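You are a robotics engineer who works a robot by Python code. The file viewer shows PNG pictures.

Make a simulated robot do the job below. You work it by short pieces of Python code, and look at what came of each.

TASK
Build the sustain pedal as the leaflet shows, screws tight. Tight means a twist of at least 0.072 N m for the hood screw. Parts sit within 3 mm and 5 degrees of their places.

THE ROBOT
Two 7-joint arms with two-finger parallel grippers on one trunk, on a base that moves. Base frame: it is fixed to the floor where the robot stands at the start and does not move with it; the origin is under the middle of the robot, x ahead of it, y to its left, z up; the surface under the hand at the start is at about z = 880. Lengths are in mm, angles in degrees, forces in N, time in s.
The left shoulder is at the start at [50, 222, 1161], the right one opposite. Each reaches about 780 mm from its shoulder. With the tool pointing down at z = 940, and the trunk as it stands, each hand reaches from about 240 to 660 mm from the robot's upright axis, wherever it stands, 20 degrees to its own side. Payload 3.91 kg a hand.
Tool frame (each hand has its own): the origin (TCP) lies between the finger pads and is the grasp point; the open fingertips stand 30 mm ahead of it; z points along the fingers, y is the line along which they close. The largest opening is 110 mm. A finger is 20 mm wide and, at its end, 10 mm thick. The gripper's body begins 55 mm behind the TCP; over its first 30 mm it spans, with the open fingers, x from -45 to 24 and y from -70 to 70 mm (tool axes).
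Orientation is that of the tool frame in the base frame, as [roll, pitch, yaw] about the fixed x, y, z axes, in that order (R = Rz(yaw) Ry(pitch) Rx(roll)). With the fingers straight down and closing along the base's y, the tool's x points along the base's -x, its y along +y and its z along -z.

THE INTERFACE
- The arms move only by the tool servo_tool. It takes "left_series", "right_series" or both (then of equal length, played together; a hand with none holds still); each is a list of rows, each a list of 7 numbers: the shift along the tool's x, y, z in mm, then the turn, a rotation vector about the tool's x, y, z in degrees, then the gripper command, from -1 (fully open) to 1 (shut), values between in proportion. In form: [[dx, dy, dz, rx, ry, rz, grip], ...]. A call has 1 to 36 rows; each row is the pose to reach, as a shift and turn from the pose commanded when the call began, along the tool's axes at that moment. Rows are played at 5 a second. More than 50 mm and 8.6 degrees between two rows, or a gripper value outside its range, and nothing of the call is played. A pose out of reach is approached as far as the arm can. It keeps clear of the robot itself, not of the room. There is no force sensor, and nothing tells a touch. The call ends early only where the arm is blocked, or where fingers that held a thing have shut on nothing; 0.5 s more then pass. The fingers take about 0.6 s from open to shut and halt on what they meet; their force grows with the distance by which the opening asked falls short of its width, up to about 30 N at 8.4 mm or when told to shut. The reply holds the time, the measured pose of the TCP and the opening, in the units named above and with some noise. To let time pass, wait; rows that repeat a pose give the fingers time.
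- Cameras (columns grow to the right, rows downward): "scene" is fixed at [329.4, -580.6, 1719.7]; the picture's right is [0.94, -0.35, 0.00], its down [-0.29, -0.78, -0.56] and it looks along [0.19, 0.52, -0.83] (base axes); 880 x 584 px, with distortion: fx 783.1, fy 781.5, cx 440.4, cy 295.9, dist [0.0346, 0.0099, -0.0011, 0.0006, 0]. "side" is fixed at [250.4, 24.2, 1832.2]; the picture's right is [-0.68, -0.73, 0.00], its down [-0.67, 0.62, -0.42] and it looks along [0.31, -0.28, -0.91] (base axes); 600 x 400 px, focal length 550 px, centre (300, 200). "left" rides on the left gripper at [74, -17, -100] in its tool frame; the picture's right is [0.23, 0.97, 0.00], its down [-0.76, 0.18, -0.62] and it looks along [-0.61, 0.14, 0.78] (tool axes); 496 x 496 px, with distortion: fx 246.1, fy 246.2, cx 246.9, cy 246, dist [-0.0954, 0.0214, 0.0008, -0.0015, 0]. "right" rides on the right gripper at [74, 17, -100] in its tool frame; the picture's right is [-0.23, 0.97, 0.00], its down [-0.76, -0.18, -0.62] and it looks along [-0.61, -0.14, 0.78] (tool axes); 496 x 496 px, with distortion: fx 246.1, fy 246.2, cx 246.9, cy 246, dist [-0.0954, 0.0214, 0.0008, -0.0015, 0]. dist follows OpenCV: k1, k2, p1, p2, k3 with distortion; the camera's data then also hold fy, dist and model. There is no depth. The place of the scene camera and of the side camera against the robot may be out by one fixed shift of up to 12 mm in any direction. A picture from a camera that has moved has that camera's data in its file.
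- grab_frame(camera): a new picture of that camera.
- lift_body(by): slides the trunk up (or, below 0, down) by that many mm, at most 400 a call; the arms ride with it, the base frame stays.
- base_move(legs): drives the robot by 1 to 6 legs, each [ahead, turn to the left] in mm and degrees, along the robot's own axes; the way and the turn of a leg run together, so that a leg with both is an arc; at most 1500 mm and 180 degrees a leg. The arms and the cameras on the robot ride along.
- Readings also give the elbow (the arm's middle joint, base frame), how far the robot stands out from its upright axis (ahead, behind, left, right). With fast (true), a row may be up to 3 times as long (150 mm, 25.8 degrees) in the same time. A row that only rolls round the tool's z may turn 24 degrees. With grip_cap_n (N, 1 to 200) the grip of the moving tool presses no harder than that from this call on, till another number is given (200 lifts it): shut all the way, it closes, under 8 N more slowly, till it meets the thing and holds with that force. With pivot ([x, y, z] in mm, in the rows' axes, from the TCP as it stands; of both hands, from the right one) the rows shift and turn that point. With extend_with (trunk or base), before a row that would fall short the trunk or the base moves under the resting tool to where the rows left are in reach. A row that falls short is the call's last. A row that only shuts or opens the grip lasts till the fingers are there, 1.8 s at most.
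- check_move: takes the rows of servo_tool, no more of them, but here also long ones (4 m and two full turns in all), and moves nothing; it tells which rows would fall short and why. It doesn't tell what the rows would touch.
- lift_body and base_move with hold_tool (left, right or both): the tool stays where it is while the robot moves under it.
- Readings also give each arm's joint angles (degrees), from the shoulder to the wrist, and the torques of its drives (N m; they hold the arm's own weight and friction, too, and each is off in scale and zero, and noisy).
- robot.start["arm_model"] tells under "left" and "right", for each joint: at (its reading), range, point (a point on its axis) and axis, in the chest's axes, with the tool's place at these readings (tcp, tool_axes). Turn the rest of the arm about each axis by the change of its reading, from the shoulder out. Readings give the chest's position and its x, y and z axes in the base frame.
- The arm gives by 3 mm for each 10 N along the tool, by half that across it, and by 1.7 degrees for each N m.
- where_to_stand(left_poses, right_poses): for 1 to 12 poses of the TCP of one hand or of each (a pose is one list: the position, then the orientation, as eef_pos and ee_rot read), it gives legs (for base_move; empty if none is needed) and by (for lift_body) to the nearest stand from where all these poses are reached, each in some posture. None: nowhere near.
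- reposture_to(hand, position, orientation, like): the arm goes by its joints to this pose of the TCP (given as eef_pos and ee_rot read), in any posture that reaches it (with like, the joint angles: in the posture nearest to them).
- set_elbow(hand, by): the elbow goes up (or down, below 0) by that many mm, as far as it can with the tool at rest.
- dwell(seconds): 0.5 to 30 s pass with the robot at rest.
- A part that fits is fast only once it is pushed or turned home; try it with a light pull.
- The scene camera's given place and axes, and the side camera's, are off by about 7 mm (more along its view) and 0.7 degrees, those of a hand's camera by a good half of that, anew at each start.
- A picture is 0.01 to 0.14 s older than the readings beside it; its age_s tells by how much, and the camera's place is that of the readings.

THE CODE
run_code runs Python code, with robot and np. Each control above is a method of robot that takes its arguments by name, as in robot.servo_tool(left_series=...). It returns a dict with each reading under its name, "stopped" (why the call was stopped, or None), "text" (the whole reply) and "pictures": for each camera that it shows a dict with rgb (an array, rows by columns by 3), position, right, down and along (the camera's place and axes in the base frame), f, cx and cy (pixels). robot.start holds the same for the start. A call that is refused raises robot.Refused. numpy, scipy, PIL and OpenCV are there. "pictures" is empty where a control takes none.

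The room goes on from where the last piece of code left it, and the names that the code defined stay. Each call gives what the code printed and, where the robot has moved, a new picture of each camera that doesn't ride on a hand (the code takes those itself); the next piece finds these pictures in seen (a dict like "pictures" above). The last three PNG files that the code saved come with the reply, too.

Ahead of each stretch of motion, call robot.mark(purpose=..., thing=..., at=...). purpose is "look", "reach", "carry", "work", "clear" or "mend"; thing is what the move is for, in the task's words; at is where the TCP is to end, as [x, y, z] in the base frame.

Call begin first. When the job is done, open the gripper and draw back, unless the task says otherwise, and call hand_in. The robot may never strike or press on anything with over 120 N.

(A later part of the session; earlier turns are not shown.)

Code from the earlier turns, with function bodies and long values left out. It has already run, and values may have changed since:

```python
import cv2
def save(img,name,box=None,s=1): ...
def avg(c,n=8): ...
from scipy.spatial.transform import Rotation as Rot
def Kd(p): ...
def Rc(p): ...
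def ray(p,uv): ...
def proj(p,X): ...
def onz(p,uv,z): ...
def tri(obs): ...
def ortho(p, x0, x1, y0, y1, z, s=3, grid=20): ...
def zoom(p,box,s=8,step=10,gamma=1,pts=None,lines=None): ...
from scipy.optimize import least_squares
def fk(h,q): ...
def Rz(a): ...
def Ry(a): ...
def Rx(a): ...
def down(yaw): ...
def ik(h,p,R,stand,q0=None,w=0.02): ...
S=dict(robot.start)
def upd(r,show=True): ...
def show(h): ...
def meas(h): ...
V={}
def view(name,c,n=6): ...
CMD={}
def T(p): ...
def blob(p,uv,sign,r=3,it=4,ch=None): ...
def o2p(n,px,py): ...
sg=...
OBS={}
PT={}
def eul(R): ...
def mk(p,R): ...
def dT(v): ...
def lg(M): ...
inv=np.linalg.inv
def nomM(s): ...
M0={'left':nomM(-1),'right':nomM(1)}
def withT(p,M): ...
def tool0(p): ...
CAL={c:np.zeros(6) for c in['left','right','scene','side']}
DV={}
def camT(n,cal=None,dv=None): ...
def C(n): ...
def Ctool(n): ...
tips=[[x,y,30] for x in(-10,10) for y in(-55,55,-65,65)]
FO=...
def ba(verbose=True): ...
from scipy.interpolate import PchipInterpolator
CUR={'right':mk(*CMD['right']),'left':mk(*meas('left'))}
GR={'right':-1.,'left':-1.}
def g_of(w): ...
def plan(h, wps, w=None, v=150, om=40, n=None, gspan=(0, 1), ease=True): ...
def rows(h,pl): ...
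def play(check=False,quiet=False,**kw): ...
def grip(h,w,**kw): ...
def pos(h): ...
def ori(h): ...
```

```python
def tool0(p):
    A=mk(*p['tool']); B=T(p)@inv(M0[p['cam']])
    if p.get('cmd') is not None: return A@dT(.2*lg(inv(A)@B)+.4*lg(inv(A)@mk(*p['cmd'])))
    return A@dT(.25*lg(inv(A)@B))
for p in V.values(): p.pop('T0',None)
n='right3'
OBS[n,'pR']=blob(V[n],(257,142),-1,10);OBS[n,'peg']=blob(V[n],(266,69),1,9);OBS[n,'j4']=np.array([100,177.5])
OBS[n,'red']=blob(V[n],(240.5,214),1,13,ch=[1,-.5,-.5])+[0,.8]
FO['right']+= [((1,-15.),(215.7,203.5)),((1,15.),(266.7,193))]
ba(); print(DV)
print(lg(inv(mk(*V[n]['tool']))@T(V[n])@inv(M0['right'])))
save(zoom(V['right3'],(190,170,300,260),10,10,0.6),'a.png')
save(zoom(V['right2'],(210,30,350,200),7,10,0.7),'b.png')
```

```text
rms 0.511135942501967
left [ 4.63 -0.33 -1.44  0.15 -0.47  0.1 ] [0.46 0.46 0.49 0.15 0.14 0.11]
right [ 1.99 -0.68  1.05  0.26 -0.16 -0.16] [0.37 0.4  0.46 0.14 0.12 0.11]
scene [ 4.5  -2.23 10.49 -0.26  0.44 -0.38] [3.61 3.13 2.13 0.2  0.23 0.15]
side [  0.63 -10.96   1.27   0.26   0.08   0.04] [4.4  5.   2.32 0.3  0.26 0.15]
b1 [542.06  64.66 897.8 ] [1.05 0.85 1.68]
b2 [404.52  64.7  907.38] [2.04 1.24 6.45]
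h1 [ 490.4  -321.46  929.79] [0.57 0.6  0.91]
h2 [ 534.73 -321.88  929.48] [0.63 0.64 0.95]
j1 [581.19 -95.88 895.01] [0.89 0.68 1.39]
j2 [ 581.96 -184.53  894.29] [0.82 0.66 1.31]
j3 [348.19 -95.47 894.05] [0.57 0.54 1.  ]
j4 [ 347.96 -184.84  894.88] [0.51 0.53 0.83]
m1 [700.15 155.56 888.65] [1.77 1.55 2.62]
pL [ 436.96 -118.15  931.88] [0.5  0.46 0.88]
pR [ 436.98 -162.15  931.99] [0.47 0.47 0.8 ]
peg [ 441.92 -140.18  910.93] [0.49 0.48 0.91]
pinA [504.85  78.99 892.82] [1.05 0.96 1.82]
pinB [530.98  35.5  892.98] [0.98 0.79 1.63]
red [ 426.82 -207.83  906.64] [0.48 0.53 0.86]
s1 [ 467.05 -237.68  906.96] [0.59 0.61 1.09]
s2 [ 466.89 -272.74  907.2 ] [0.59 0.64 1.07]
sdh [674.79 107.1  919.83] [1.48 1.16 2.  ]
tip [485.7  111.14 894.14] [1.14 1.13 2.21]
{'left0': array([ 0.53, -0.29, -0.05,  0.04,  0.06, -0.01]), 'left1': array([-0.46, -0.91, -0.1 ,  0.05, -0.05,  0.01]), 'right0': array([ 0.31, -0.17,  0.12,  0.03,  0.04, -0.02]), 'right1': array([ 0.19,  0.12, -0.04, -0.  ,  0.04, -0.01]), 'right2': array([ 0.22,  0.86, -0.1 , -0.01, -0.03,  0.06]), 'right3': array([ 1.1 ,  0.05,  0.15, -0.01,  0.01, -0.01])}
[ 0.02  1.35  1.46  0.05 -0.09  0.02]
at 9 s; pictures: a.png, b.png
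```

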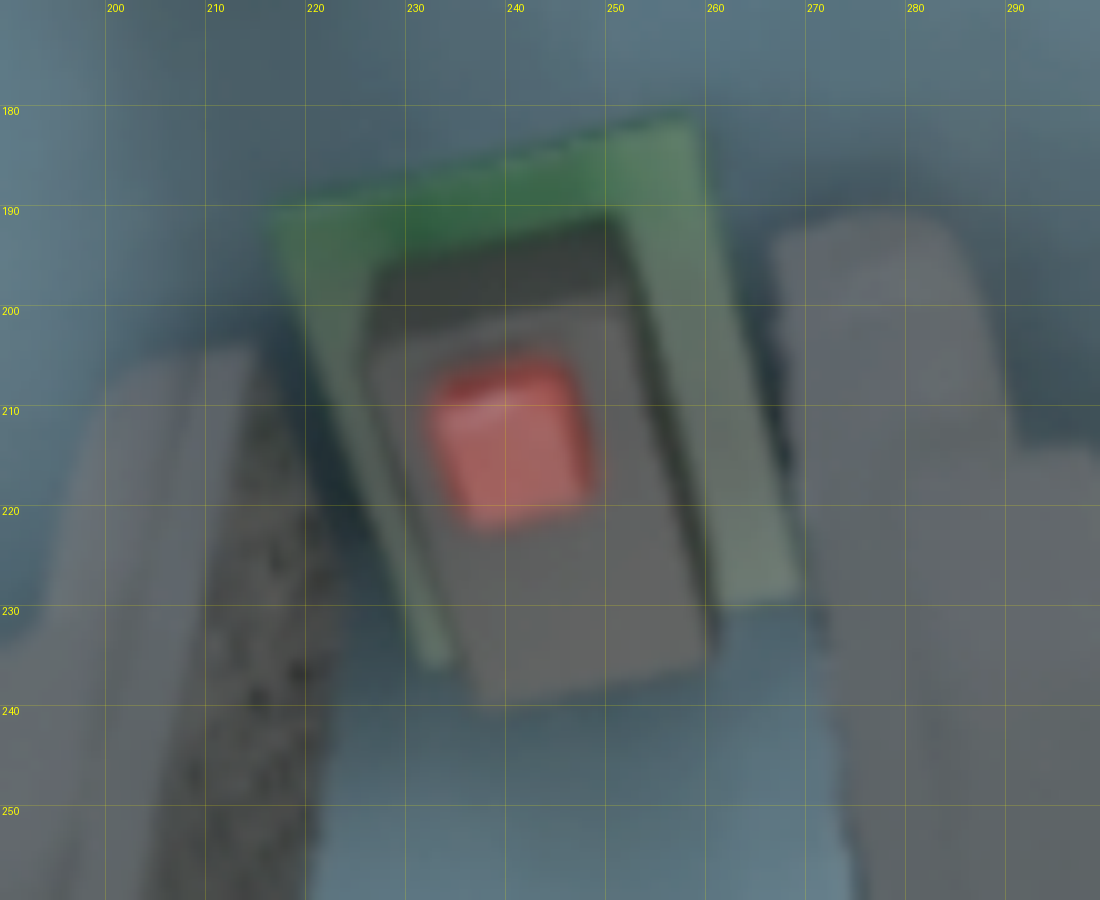

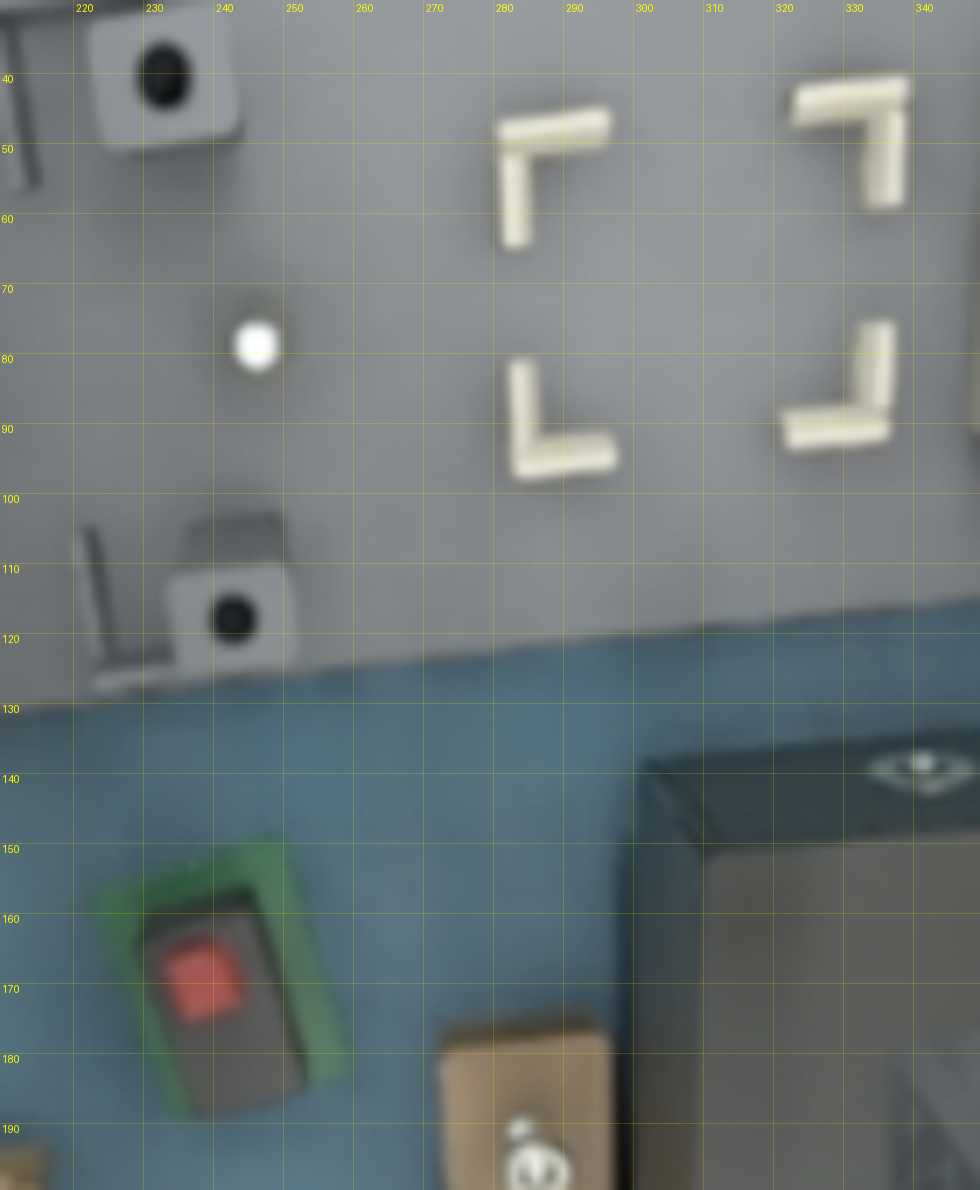

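```python
def t2(**kw):
    X,e=tri([(C(n),np.array(uv,float)) for n,uv in kw.items()]); print(X,np.ravel(e)); return X
b=[t2(right3=(215.7,190.3),right2=(222.7,157)),t2(right3=(259,181.3),right2=(249.7,149.3)),t2(right3=(269.5,229.3),right2=(259.3,183.3)),t2(right3=(231.7,236.7),right2=(234,189.5))]
for z in(890,891,892): 
    q=onz(C('right3'),[(215.7,190.3),(259,181.3),(269.5,229.3),(231.7,236.7)],z); print(z,q.mean(0),np.linalg.norm(q-np.roll(q,1,0),axis=1))
l=[t2(right3=(330.5,17),right2=(280.6,46.8)),t2(right3=(323,107.5),right2=(282.8,98.1)),t2(right3=(410,105.5),right2=(336.5,92.5))]
q=onz(C('right2'),[(280.6,46.8),(282.8,98.1),(336.5,92.5),(339.5,40.2)],899);print(q,q.mean(0))
t2(right3=(338,170),right2=(301,138))
t2(right3=(265.5,110.3),right2=(249.5,102.5))
print(camT('right3')@inv(M0['right']@dT(CAL['right'])))
grip('right',0,grip_cap_n=15)
view('right4','right')
save(zoom(V['right4'],(190,170,300,260),8,10,0.6),'a.png')
```

```text
[ 412.27 -200.16  889.94] [ 0.4  0.  -0.2 -0. ]
[ 437.83 -196.58  888.71] [-0.2  0.1  0.1 -0.1]
[ 443.42 -229.2   891.37] [-0.3  0.1  0.2 -0.1]
[ 418.54 -231.34  894.56] [-0.3  0.   0.2 -0. ]
890 [ 427.96 -215.19  890.  ] [35.05 26.17 34.58 25.95]
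891 [ 428.01 -214.61  891.  ] [34.79 25.98 34.32 25.75]
892 [ 428.07 -214.03  892.  ] [34.53 25.79 34.06 25.56]
[ 468.45 -123.5   899.1 ] [-0.1 -0.2  0.   0.1]
[ 468.01 -156.61  901.25] [-0.   0.2  0.  -0.1]
[ 509.58 -156.74  900.05] [-0.1  0.3  0.  -0.2]
[[ 468.44 -123.44  899.  ]
 [ 468.24 -156.96  899.  ]
 [ 509.89 -157.01  899.  ]
 [ 510.03 -123.48  899.  ]] [ 489.15 -140.22  899.  ]
[ 483.99 -192.06  887.86] [ 0.1 -0.1 -0.   0.1]
[ 442.19 -157.65  894.83] [-0.   0.1  0.  -0. ]
[[  -0.16    0.99    0.    428.38]
 [   0.99    0.16   -0.   -213.12]
 [  -0.      0.     -1.    925.45]
 [   0.      0.      0.      1.  ]]
right t 10.3 pos [428.1, -214.5, 925.3] rot [180.0, 0.0, 99.4] w 15.3 
  q [89.0, 42.4, -97.5, 109.7, -93.5, 82.5, -40.2] tq [9.44, 0.22, 4.79, -0.01, 0.02, -0.05, -0.02] chest [43.7, -1.7, 1160.9]
  meas-cmd [-0.2 -0.3 -1.2] [-0.   0.  -0.1]
at 10 s; pictures: scene, side, a.png
```

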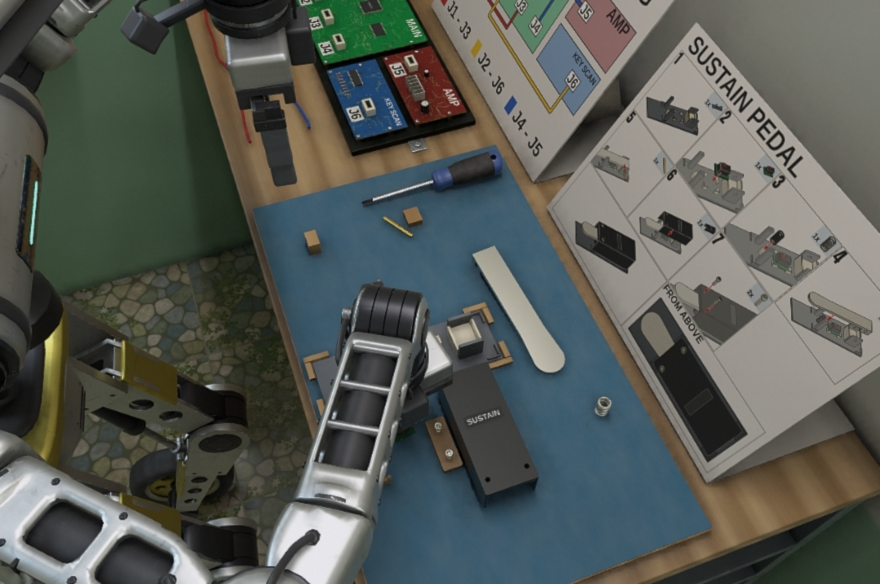

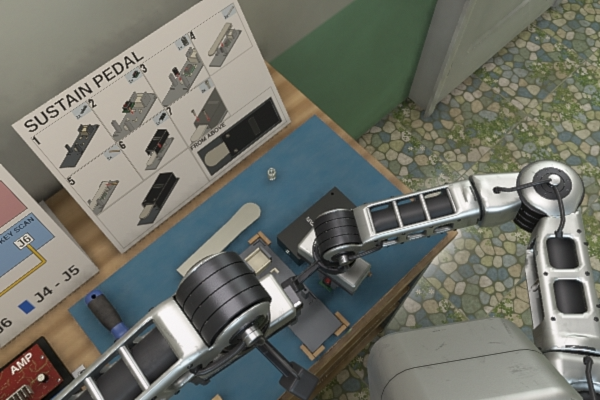

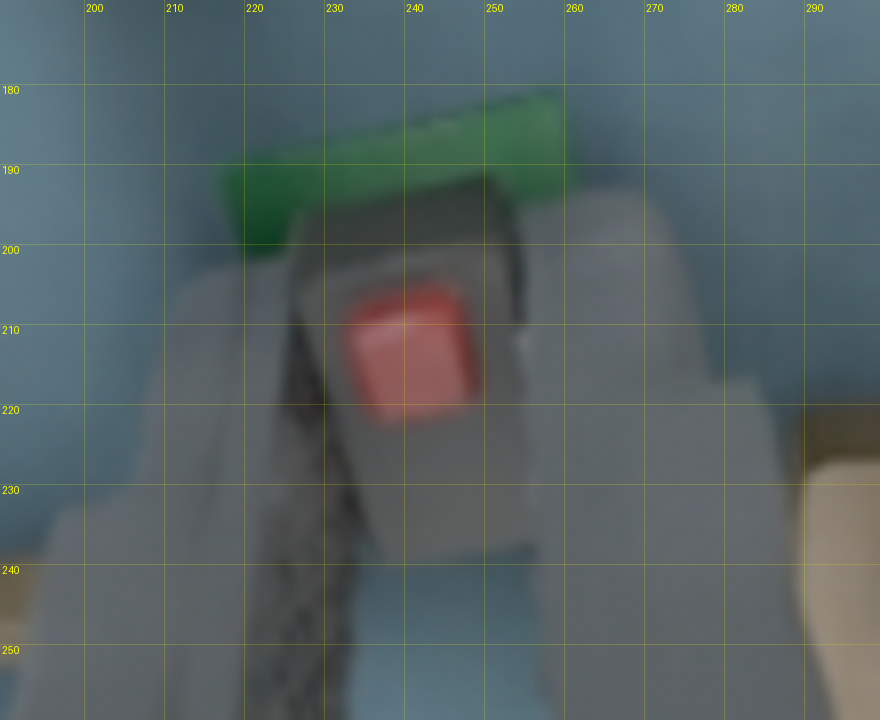

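```python
robot.mark(purpose='carry',thing='switch',at=[487.7,-140.2,929])
play(right=plan('right',[([429,-213,975],down(105)),([460,-175,992],down(140)),([486,-141,975],down(175)),([487.7,-140.2,943],down(180))],v=110,om=40))
view('right5','right')
n='right5'
save(zoom(V[n],(100,0,400,290),4,20,0.7,pts=proj(C(n),list(PT.values()))),'a.png')
```

```text
right t 13.7 pos [487.4, -141.6, 941.6] rot [179.8, 0.1, 179.9] w 15.4 
  q [88.8, 24.7, -94.2, 91.5, -91.1, 85.3, -121.4] tq [11.4, 0.45, 5.08, 0.12, 0.02, -0.05, 0.05] chest [43.4, -2.7, 1162.2]
  meas-cmd [-0.3 -1.4 -1.4] [ 0.2 -0.1 -0.1]
at 14 s; pictures: scene, side, a.png
```

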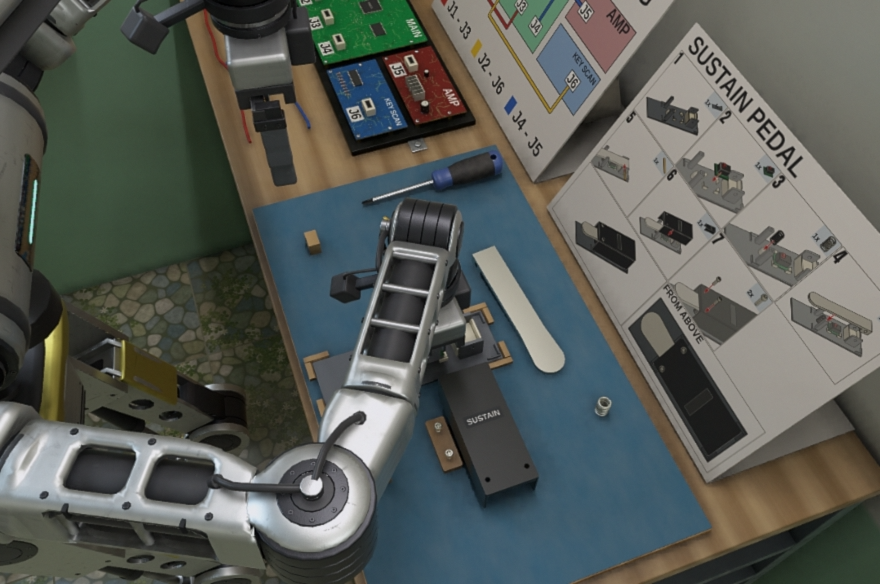

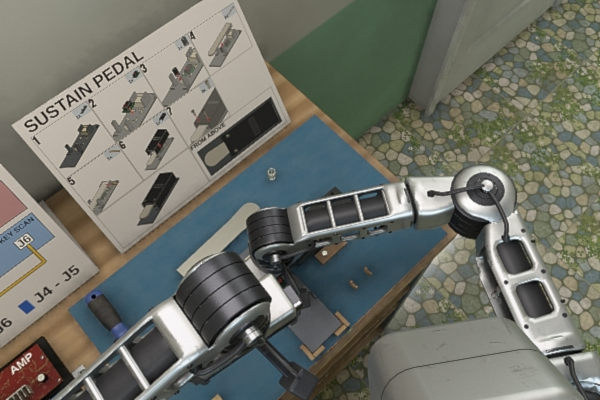

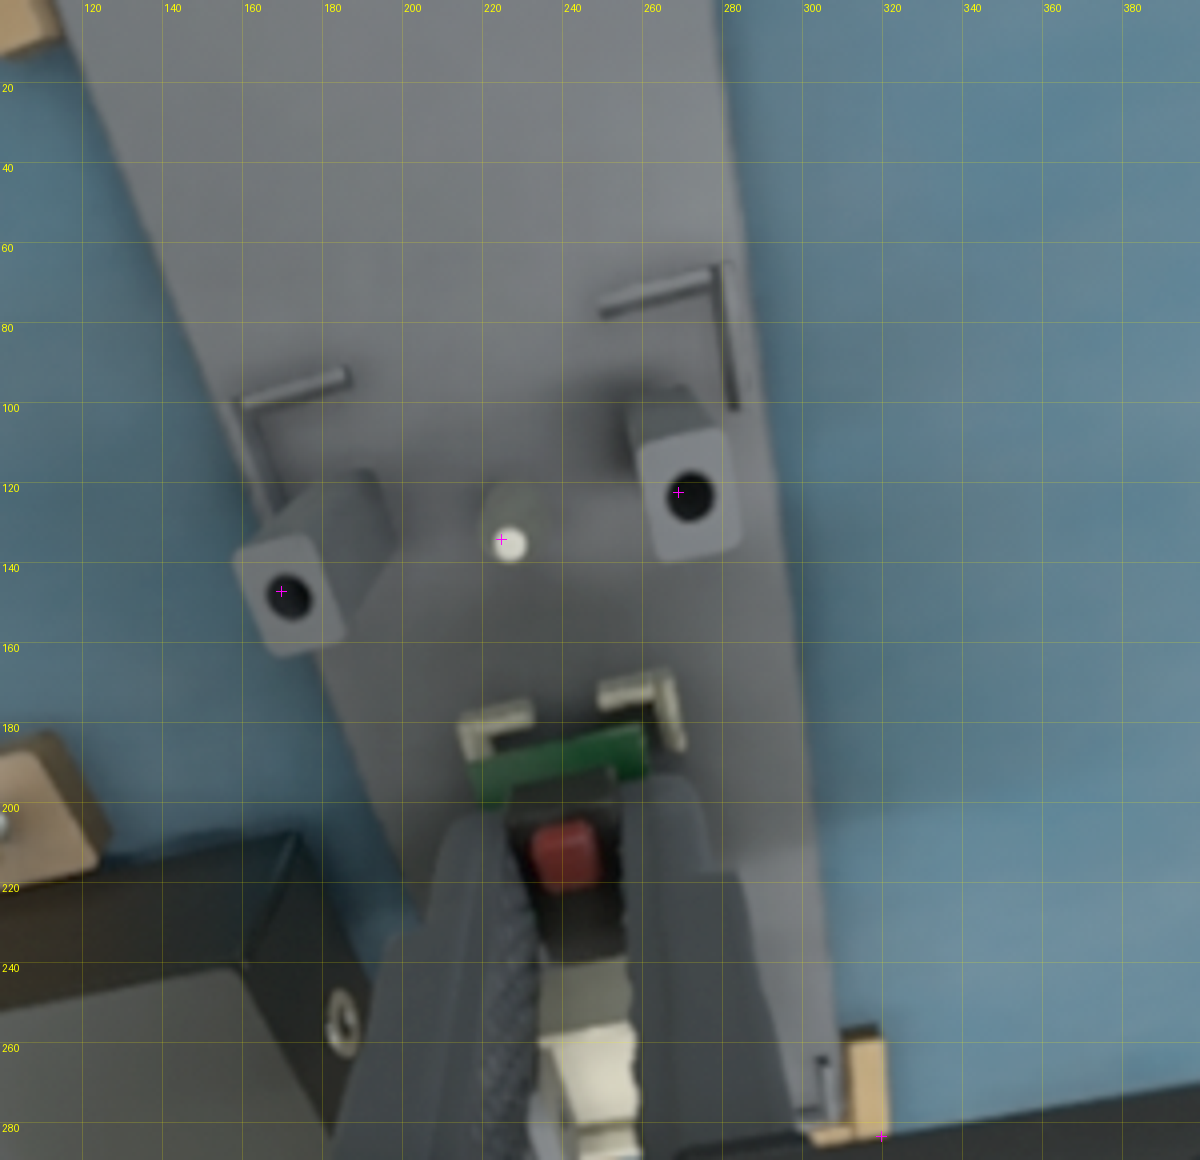

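```python
def toolT(n): c=V[n]['cam']; return camT(n)@inv(M0[c]@dT(CAL[c]))
def auto(n,ks):
    for k in ks:
        p=C(n); d=np.linalg.norm(PT[k]-p['position']); r=p['f']/d*4.0
        u=proj(p,PT[k]); OBS[n,k]=blob(p,u,1 if k=='peg' else -1,r,6); print(k,OBS[n,k],OBS[n,k]-u)
def rep(n):
    M=toolT(n); p=V[n]
    print(n,'BA',M[:3,3],np.round(eul(M[:3,:3]),2),'-meas',M[:3,3]-p['tool'][0],'-cam',M[:3,3]-(T(p)@inv(M0[p['cam']]))[:3,3],'-cmd',M[:3,3]-p['cmd'][0] if p.get('cmd') is not None else '')
auto('right5',['pL','pR','peg']); OBS['right5','j1']=np.array([321.7,283.5])
OBS['right5','l1']=np.array([267,167]);OBS['right5','l2']=np.array([213.7,178.5])
OBS['right3','l1']=np.array([330.5,17]);OBS['right3','l2']=np.array([323,107.5]);OBS['right3','l3']=np.array([410,105.5])
OBS['right2','l1']=np.array([280.6,46.8]);OBS['right2','l2']=np.array([282.8,98.1]);OBS['right2','l3']=np.array([336.5,92.5])
ba()
for n in['right0','right1','right2','right3','right5']: rep(n)
q=onz(C('right2'),[(280.6,46.8),(282.8,98.1),(336.5,92.5),(339.5,40.2)],PT['l1'][2]);print(q.mean(0))
q=onz(C('right3'),[(215.7,190.3),(259,181.3),(269.5,229.3),(231.7,236.7)],PT['pR'][2]-40.7); print(np.linalg.norm(q-np.roll(q,1,0),axis=1),inv(toolT('right3'))@np.r_[q.mean(0),1])
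```

```text
pL [272.2  123.64] [3.06 1.14]
pR [172.12 148.75] [2.2 1.3]
peg [227.15 135.6 ] [2.32 1.16]
rms 0.5766993520864249
left [ 4.6  -0.42 -1.52  0.11 -0.45  0.06] [0.45 0.44 0.48 0.14 0.13 0.11]
right [ 1.88 -1.03  0.89  0.13 -0.12 -0.17] [0.33 0.35 0.44 0.12 0.11 0.1 ]
scene [ 4.96 -2.48 10.78 -0.24  0.41 -0.44] [3.57 3.06 2.09 0.19 0.23 0.15]
side [  0.52 -10.72   1.36   0.27   0.06  -0.01] [4.37 4.96 2.29 0.3  0.26 0.14]
b1 [541.9   64.83 898.54] [0.98 0.8  1.53]
b2 [404.51  64.73 907.95] [2.01 1.22 6.44]
h1 [ 490.72 -321.09  930.39] [0.53 0.55 0.81]
h2 [ 535.03 -321.46  930.13] [0.59 0.58 0.85]
j1 [581.27 -95.31 895.29] [0.83 0.58 1.09]
j2 [ 582.05 -184.14  894.98] [0.77 0.59 1.2 ]
j3 [348.44 -95.39 894.29] [0.49 0.49 0.96]
j4 [ 348.29 -184.72  895.14] [0.44 0.48 0.79]
l1 [ 469.15 -123.2   895.97] [0.6  0.46 1.62]
l2 [ 469.36 -157.36  894.85] [0.69 0.54 2.02]
l3 [ 510.19 -156.67  899.01] [0.88 0.53 1.68]
m1 [699.74 155.81 889.46] [1.69 1.48 2.44]
pL [ 437.12 -117.88  932.3 ] [0.43 0.4  0.79]
pR [ 437.16 -161.88  932.49] [0.4  0.41 0.71]
peg [ 442.1  -140.    911.54] [0.42 0.41 0.8 ]
pinA [504.7   79.07 893.56] [0.98 0.92 1.68]
pinB [530.88  35.69 893.7 ] [0.92 0.73 1.49]
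red [ 427.06 -207.53  907.03] [0.42 0.47 0.79]
s1 [ 467.32 -237.36  907.52] [0.55 0.56 1.02]
s2 [ 467.19 -272.41  907.78] [0.55 0.59 0.99]
sdh [674.47 107.38 920.56] [1.41 1.1  1.84]
tip [485.52 111.17 894.89] [1.08 1.08 2.07]
right0 BA [ 333.61 -324.18 1203.6 ] [180.     0.05 179.96] -meas [ 0.01 -0.18 -0.3 ] -cam [-1.34  0.49  0.41] -cmd 
right1 BA [ 326.17 -372.39 1204.53] [179.98   0.08 171.53] -meas [0.57 0.51 0.03] -cam [-2.36 -0.17  0.16] -cmd 
right2 BA [ 433.42 -205.28 1015.4 ] [-179.94   -0.12   95.95] -meas [1.22 1.12 0.4 ] -cam [-0.13  1.06 -0.02] -cmd [ 1.42 -0.28  0.4 ]
right3 BA [ 428.59 -213.15  925.31] [-179.92   -0.     99.43] -meas [ 0.39  1.15 -0.19] -cam [-0.95  0.91  1.27] -cmd [ 0.29  1.05 -1.19]
right5 BA [ 487.49 -141.8   941.94] [179.89   0.13 179.9 ] -meas [ 0.09 -0.2   0.34] -cam [-1.2  -0.5   0.47] -cmd [-0.21 -1.6  -1.06]
[ 490.04 -140.15  895.97]
[34.61 25.81 34.13 25.6 ] [-0.86 -0.47 33.52  1.  ]
at 14 s; pictures: none, as the robot has not moved
```

```python
def jac(h,q):
    p0,R0,_=fk(h,q); J=[]
    for i in range(7):
        d=np.array(q,float); d[i]+=.01; p,R,_=fk(h,d)
        J.append(np.r_[(p-p0)/1000,Rot.from_matrix(R@R0.T).as_rotvec()]/np.radians(.01))
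    return np.array(J)
def force(h,a,b=None):
    b=S if b is None else b
    J=jac(h,b[h+'_joint angles'])[:,:3]; dt=np.array(b[h+'_joint torques'])-a[h+'_joint torques']
    w=1/np.array([.5,.5,.25,.25,.08,.08,.05])
    F=np.linalg.lstsq(J*w[:,None],dt*w,rcond=None)[0]
    return Rz(S['robot x, y, heading'][2])@F   # force that the hand exerts
def rel(h,d,**kw): 
    pk={k:kw.pop(k) for k in list(kw) if k in('w','v','om','n','gspan')}
    return play(**{h:plan(h,[(pos(h)+d,None)],**pk)},**kw)
s0=dict(S)
p=pos('right')
play(right=plan('right',[(p+[.8,1.7,-4],None),(p+[.8,1.7,-14.5],None)],v=18))
print(force('right',s0))
n='right6';view(n,'right');auto(n,['pL','pR','peg']);ba(False);rep(n)
save(zoom(V[n],(170,130,310,260),7,10,0.6),'a.png')
```

```text
right t 15.1 pos [488.7, -139.2, 930.3] rot [179.8, 0.2, 179.8] w 15.4 
  q [87.7, 24.1, -94.8, 90.9, -92.2, 84.2, -121.2] tq [9.21, 0.26, 3.8, 0.2, 0.06, -0.21, 0.02] chest [42.9, -2.6, 1162.3]
  meas-cmd [ 0.2 -0.7  1.8] [ 0.2 -0.2 -0.2]
[ 0.24  0.85 -4.97]
pL [268.15 129.7 ] [2.   0.66]
pR [159.07 157.36] [3.   0.44]
peg [220.29 141.86] [2.36 0.88]
rms 0.5848949280019586
left [ 4.52 -0.48 -1.56  0.09 -0.42  0.08] [0.44 0.43 0.48 0.13 0.13 0.11]
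right [ 1.86 -0.96  0.81  0.16 -0.12 -0.16] [0.31 0.34 0.44 0.11 0.1  0.1 ]
scene [ 4.93 -2.29 10.35 -0.22  0.42 -0.44] [3.56 3.05 2.08 0.19 0.22 0.15]
side [  0.74 -10.63   0.9    0.28   0.04   0.  ] [4.36 4.95 2.28 0.3  0.26 0.14]
right6 BA [ 488.34 -139.3   929.92] [179.94   0.05 179.84] -meas [-0.36 -0.1  -0.38] -cam [-1.36 -0.8   0.27] -cmd [-0.16 -0.8   1.42]
at 15 s; pictures: scene, side, a.png
```

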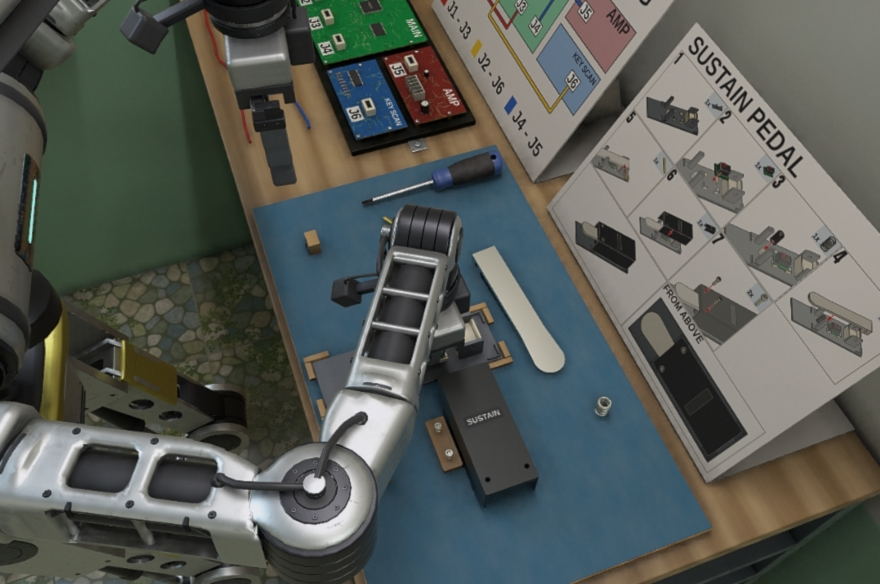

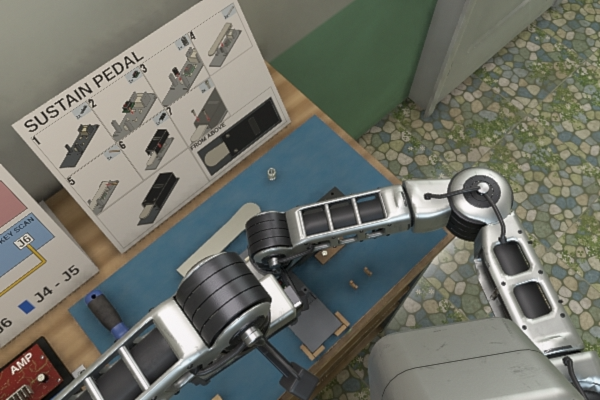

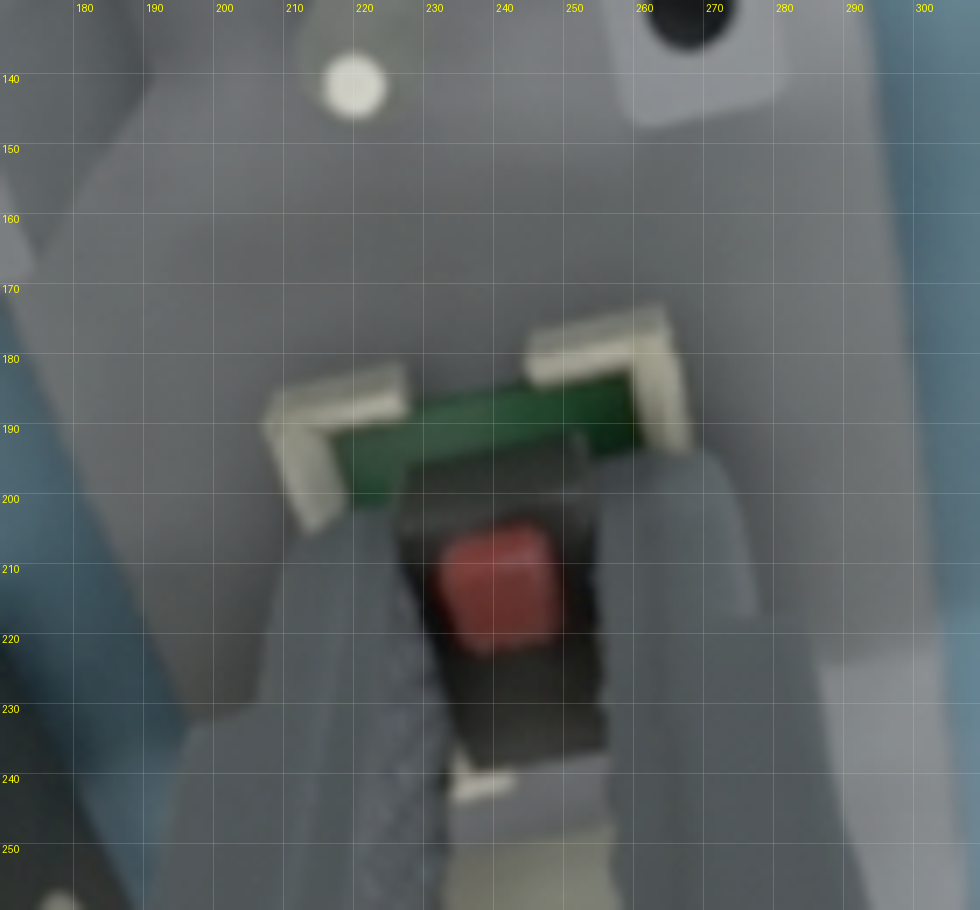

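```python
def prof(p,A,B,d,rng=3,ch=None,m=40):
    # mean profile across the 3D segment A-B, shifted along d
    o=np.arange(-rng,rng+.01,.1); s=np.linspace(0,1,m)
    X=(np.array(A,float)+np.outer(s,np.subtract(B,A)))[:,None,:]+o[None,:,None]*np.array(d,float)
    uv=proj(p,X).astype(np.float32)
    a=cv2.remap(p['rgb'].astype(np.float32),uv[...,0],uv[...,1],cv2.INTER_CUBIC).mean(0)
    return o,a
from scipy.ndimage import gaussian_filter1d
def edge(p,A,B,d,rng=3,sign=0,ch=(.3,.59,.11)):
    o,a=prof(p,A,B,d,rng); g=gaussian_filter1d(a@np.array(ch),3,order=1)*10
    gg=np.abs(g) if sign==0 else g*sign; i=np.argmax(gg)
    lo=i;hi=i
    while lo>0 and gg[lo-1]>.6*gg[i]: lo-=1
    while hi<len(o)-1 and gg[hi+1]>.6*gg[i]: hi+=1
    w=gg[lo:hi+1]-.6*gg[i]
    return float((o[lo:hi+1]*w).sum()/w.sum()),float(g[i])
for n in ['scene0','right0','right1','right2','right5','right6']:
    p=C(n); x0,x1=(450,500) if n=='scene0' else (385,410)
    e=edge(p,[x0,-104.5,894],[x1,-104.5,894],[0,1,0],sign=-1); print(n,-104.5+e[0],e[1],'slope',(-104.5-p['position'][1])/(p['position'][2]-894))
for n in ['left0','left1','side0','right2','right3','right5','right6']:
    p=C(n); x0,x1=(385,410)
    e=edge(p,[x0,-175.5,894],[x1,-175.5,894],[0,1,0],sign=1); print(n,-175.5+e[0],e[1],'slope',(-175.5-p['position'][1])/(p['position'][2]-894))
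t2(right3=(338,170),right2=(301,138),right5=(175,207))
save(zoom(V['right6'],(60,40,340,300),5,10,0.6),'a.png')
```

```text
scene0 -104.5211398413191 -10.891446973120866 slope 0.5750873188545058
right0 -104.59323229748513 -8.353994588104232 slope 0.4913283163541093
right1 -104.51156026396067 -7.61778235608424 slope 0.5821556641553995
right2 -104.04492015394032 -20.095712968073236 slope 0.11564678354088308
right5 -104.22891649209153 -16.84167176850715 slope 0.12461704026194435
right6 -104.40975857710512 -15.222071799342176 slope 0.1174322967324496
left0 -174.69835700943477 17.0263941209431 slope -0.4782372022807805
left1 -174.59724346040326 16.342236430630493 slope -0.3779993175395141
side0 -174.8907571337949 14.813877786311114 slope -0.20421765594612734
right2 -175.16980006270708 17.278963715455543 slope -0.2064111395236526
right3 -175.2515452334425 21.91192032231763 slope -0.29573792206279054
right5 -175.34597953361555 20.168397287463232 slope -0.359550537667574
right6 -175.3137671288885 21.869307857893187 slope -0.4087218038187761
[ 483.8  -190.66  890.79] [ 1.2  0.2 -0.2 -0.1 -0.3 -0.6]
at 15 s; pictures: a.png
```

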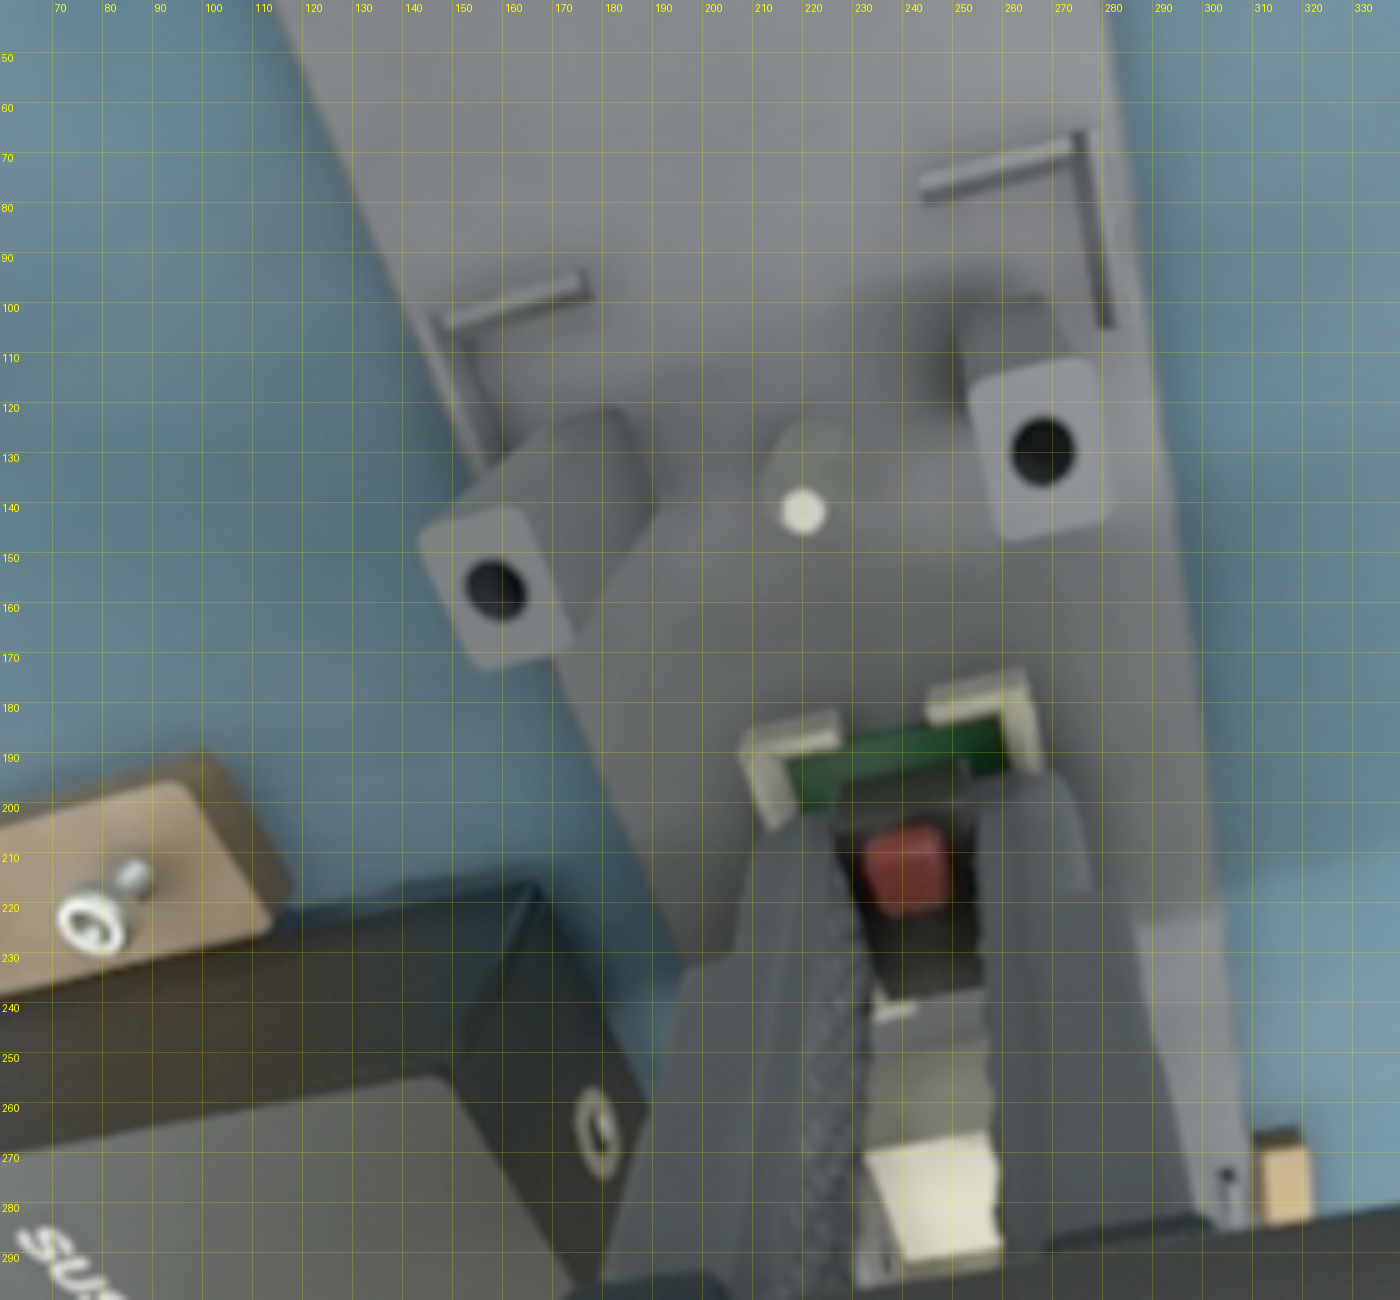

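```python
def multi(ns,X,r_mm=20,size=460,gamma=.8,pts=None,lines=None,step=5):
    ims=[]
    for n in ns:
        p=C(n) if isinstance(n,str) else n; u=proj(p,X); r=int(np.ceil(p['f']*r_mm/((np.array(X)-p['position'])@p['along'])))
        u=np.round(u).astype(int)
        im=zoom(p,(u[0]-r,u[1]-r,u[0]+r,u[1]+r),size/(2*r),step if r<25 else step*2,gamma,pts=None if pts is None else proj(p,pts),lines=None if lines is None else [proj(p,L) for L in lines])
        ims.append(cv2.resize(im,(size,size)))
    return np.hstack(ims)
def circ(c,r,ax=(0,0,1),m=33):
    ax=np.array(ax,float)/np.linalg.norm(ax); a=np.cross(ax,[1,.3,.2]);a/=np.linalg.norm(a);b=np.cross(ax,a);t=np.linspace(0,2*np.pi,m)
    return np.array(c)+r*(np.outer(np.cos(t),a)+np.outer(np.sin(t),b))
X=t2(scene0=o2p('scene0',1231,163),side0=o2p('side0',1256,166),right2=(467.5,216))
save(multi(['scene0','side0','right2'],X-[0,0,10],22,500,lines=[circ(X,7),circ([X[0],X[1],890.3],7)]),'a.png')
la=t2(scene0=o2p('scene0',578,244),side0=o2p('side0',612,245),left1=(233.3,243.5),right1=(465.3,211.5))
lb=t2(scene0=o2p('scene0',585,328),side0=o2p('side0',620,330),left1=(232.8,231.3),right1=(465.5,198.3))
t2(scene0=o2p('scene0',1088,255),side0=o2p('side0',1091,257),left1=(143.5,235))
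t2(left1=(227,228.6),right1=(456.5,198))
save(np.vstack([ortho(C(n),580,660,-300,0,la[2],4.5,10) for n in['scene0','side0','left1']]),'b.png')
```

```text
[ 653.23 -276.01  911.02] [-0.2 -0.2  0.  -0.3 -0.4 -0.3]
[622.88 -24.76 906.7 ] [-0.1 -0.4  0.1  0.2 -0.   0.4 -0.4 -0.2]
[590.87 -27.75 906.33] [ 0.1 -0.3 -0.3 -0.2 -0.4 -0.2  0.1 -0.3]
[ 623.26 -215.18  895.33] [-0.1  0.1  0.1 -0.1  0.1  0.1]
[591.82 -39.21 897.51] [ 0. -0.  0.  0.]
at 15 s; pictures: a.png, b.png
```

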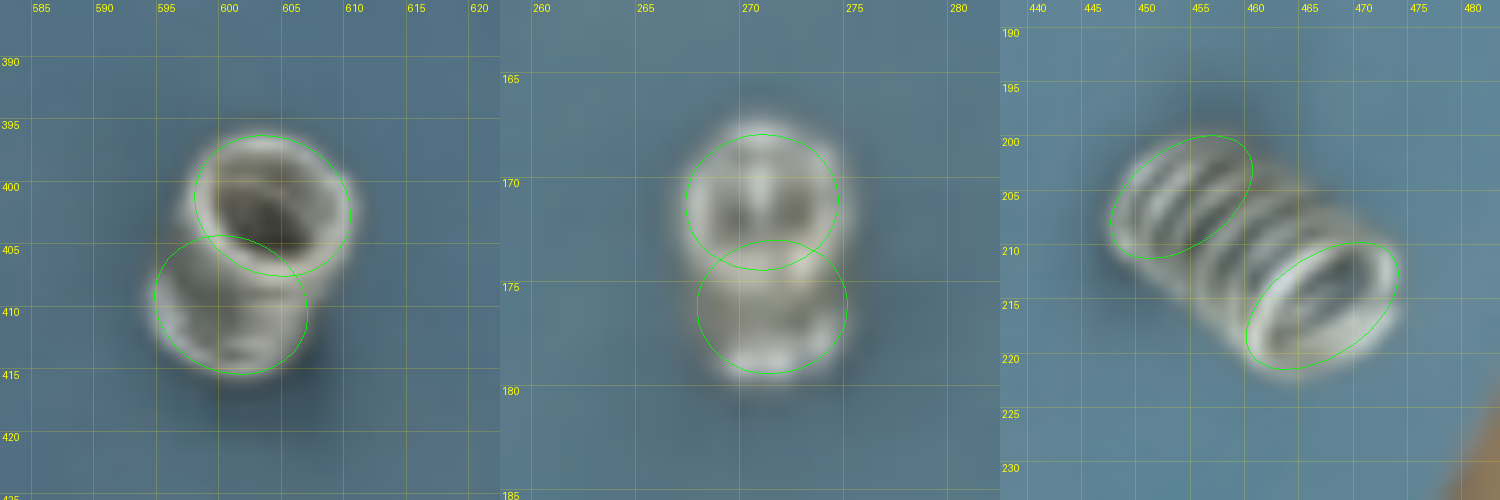

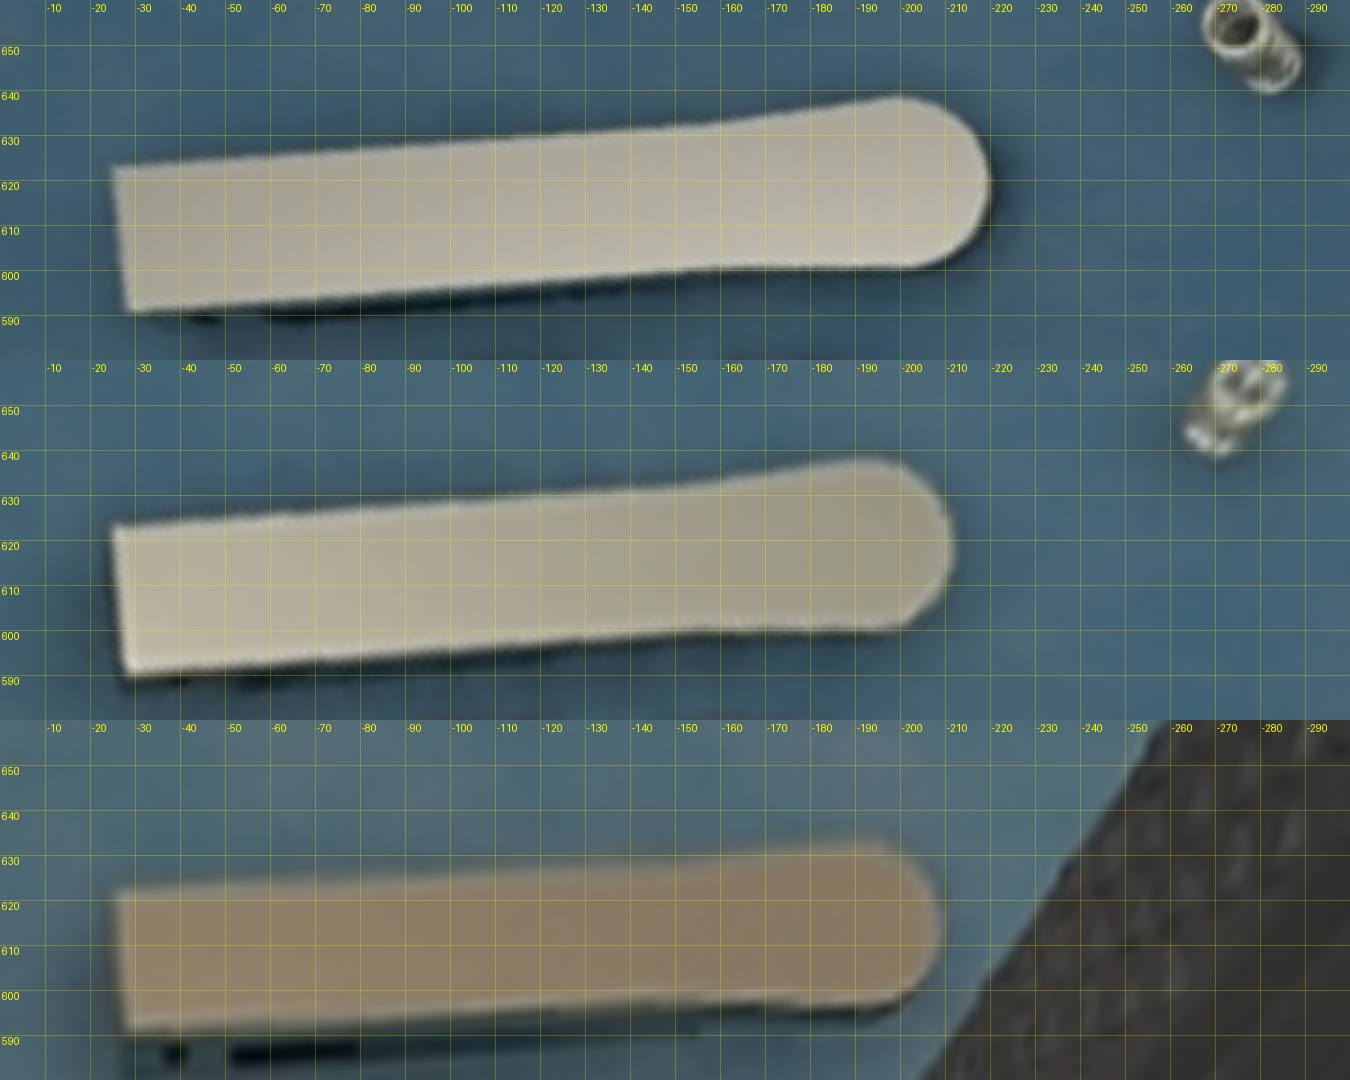

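```python
def onplane(p,uv,p0,nrm):
    v=ray(p,uv); t=((np.array(p0)-p['position'])@nrm)/(v@np.array(nrm,float)); return p['position']+v*np.array(t)[...,None]
print(onplane(Ctool('right2'),[(166.8,240.5),(154,272),(143,300),(154.3,217.7),(130,258),(105,300)],[0,-55,0],[0,1,0]))
print(onplane(Ctool('right3'),[(283,191.5),(291,214),(299,214),(318,275)],[9,0,0],[1,0,0]))
t2(scene0=(696.5,23),side0=(11.5,125));t2(scene0=(547,208),side0=(122.5,253));t2(scene0=(707.5,482.5),side0=(291,123))
st=(43.3,-2.5,-8.35)
def tiltR(yaw,t): return down(yaw)@Ry(t)
for yaw,t in[(165,-6),(165,-8),(170,-8)]:
    R=tiltR(yaw,t); p=np.array([653.2,-276,906.5])-R[:,2]*25
    q,e,el=ik('right',p,R,st,S['right_joint angles']); print(R[:,2],p,q.round(),e)
save(zoom(V['right3'],(150,180,330,310),7,10,0.6),'a.png')
```

```text
[[ -8.92 -55.    29.74]
 [ -9.31 -55.     0.41]
 [ -9.68 -55.   -19.64]
 [  9.56 -55.    29.24]
 [ 10.57 -55.    -9.71]
 [ 11.43 -55.   -36.74]]
[[  9.    24.64  29.44]
 [  9.    25.65   4.21]
 [  9.    29.35   2.87]
 [  9.    29.3  -38.33]]
[ 875.01   28.47 1141.73] [-0.2  0.1 -0.1 -0.1]
[724.59  26.68 881.67] [-0.3  0.2 -0.2 -0.2]
[ 725.21 -390.67  879.13] [-1.8  0.9 -0.7 -0.8]
[ 0.1  -0.03 -0.99] [ 650.68 -275.32  931.36] [  87.   12.  -93.   32.  -91.   80. -152.] 0.03885261868396821
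[ 0.13 -0.04 -0.99] [ 649.84 -275.1   931.26] [  87.   14.  -94.   38.  -93.   78. -149.] 0.02767522337663817
[ 0.14 -0.02 -0.99] [ 649.77 -275.4   931.26] [  87.   15.  -93.   38.  -92.   78. -154.] 0.02837875139952934
at 15 s; pictures: a.png
```

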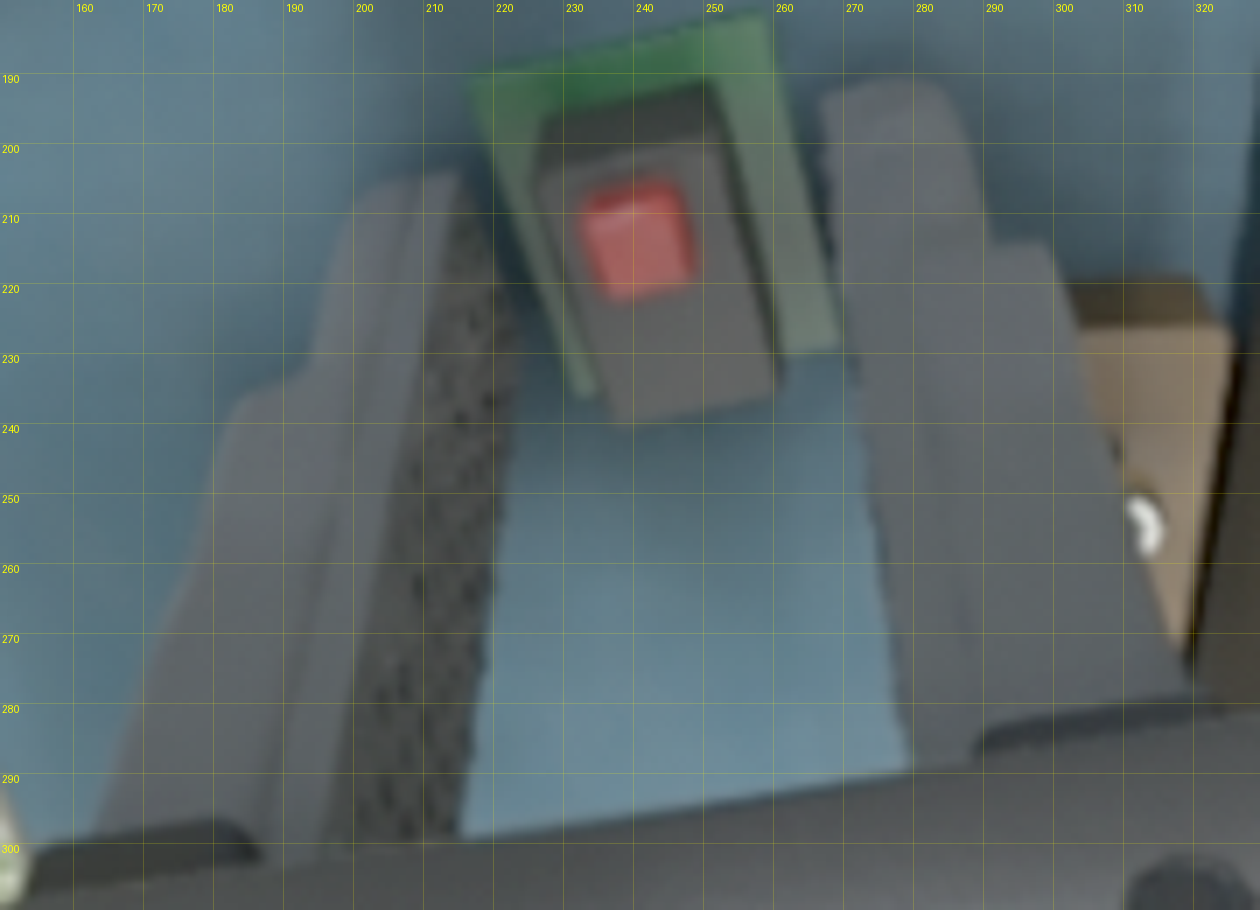

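```python
robot.mark(purpose='clear',thing='switch',at=[490,-141,975])
p=pos('right');R=ori('right')
pl=[(mk(p+[0,0,2],R),g_of(12)),(mk(p+[0,0,2.5],R),g_of(24)),(mk(p+[0,0,3],R),g_of(26)),(mk(p+[0,0,12],R),g_of(26)),(mk(p+[0,0,30],R),g_of(28)),(mk(p+[2,-2,46],R),g_of(30))]
play(right=pl)
view('right7','right')
Rsp=tiltR(165,-7); psp=np.array([653.2,-276,900.3])-Rsp[:,2]*30
robot.mark(purpose='reach',thing='spring',at=psp.tolist())
play(right=plan('right',[([560,-200,995],tiltR(173,-3)),(psp+[-8,6,48],Rsp),(psp+[0,0,22],None)],v=130),
     left=plan('left',[([545,45,1085],down(268))],w=60,v=130,om=41))
view('right8','right');view('left2','left')
save(zoom(V['right7'],(130,70,330,260),5,10,0.6),'a.png')
X=np.array([653.23,-276.01,911.02])
save(multi(['right8'],X-[0,0,10],35,700,lines=[circ(X,7),circ([X[0],X[1],890.3],7)]),'b.png')
save(zoom(V['left2'],(0,0,496,330),3,20,0.7,pts=proj(C('left2'),list(PT.values()))),'c.png')
```

```text
right t 26.3 pos [489.8, -141.6, 977.0] rot [-179.8, 0.0, 179.9] w 19.2 
  q [91.9, 24.4, -91.9, 91.0, -88.4, 88.8, -121.6] tq [12.01, -0.08, 5.91, -0.45, 0.08, -0.02, -0.03] chest [43.5, -2.8, 1162.2]
  meas-cmd [-0.7 -1.1  2.5] [-0.2  0.  -0.1]
left t 30.6 pos [545.4, 44.3, 1085.4] rot [179.9, -0.2, -92.3] w 59.8 
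  q [115.8, 26.1, -107.3, 82.4, -66.2, 88.1, -31.5] tq [11.91, -1.95, 5.54, -2.57, 0.12, 0.0, -0.06] chest [42.5, -1.4, 1160.3]
  meas-cmd [ 0.4 -0.7  0.4] [-0.2   0.11 -0.3 ]
right t 30.6 pos [649.2, -274.1, 958.6] rot [179.9, 6.7, 165.2] w 19.2 
  q [89.3, 13.1, -93.1, 35.8, -90.9, 81.8, -150.8] tq [10.12, -0.05, 1.83, -0.6, -0.37, -0.84, 0.03] chest [42.5, -1.4, 1160.3]
  meas-cmd [-0.47  0.95  6.52] [0.17 0.26 0.21]
at 31 s; pictures: scene, side, a.png, b.png, c.png
```

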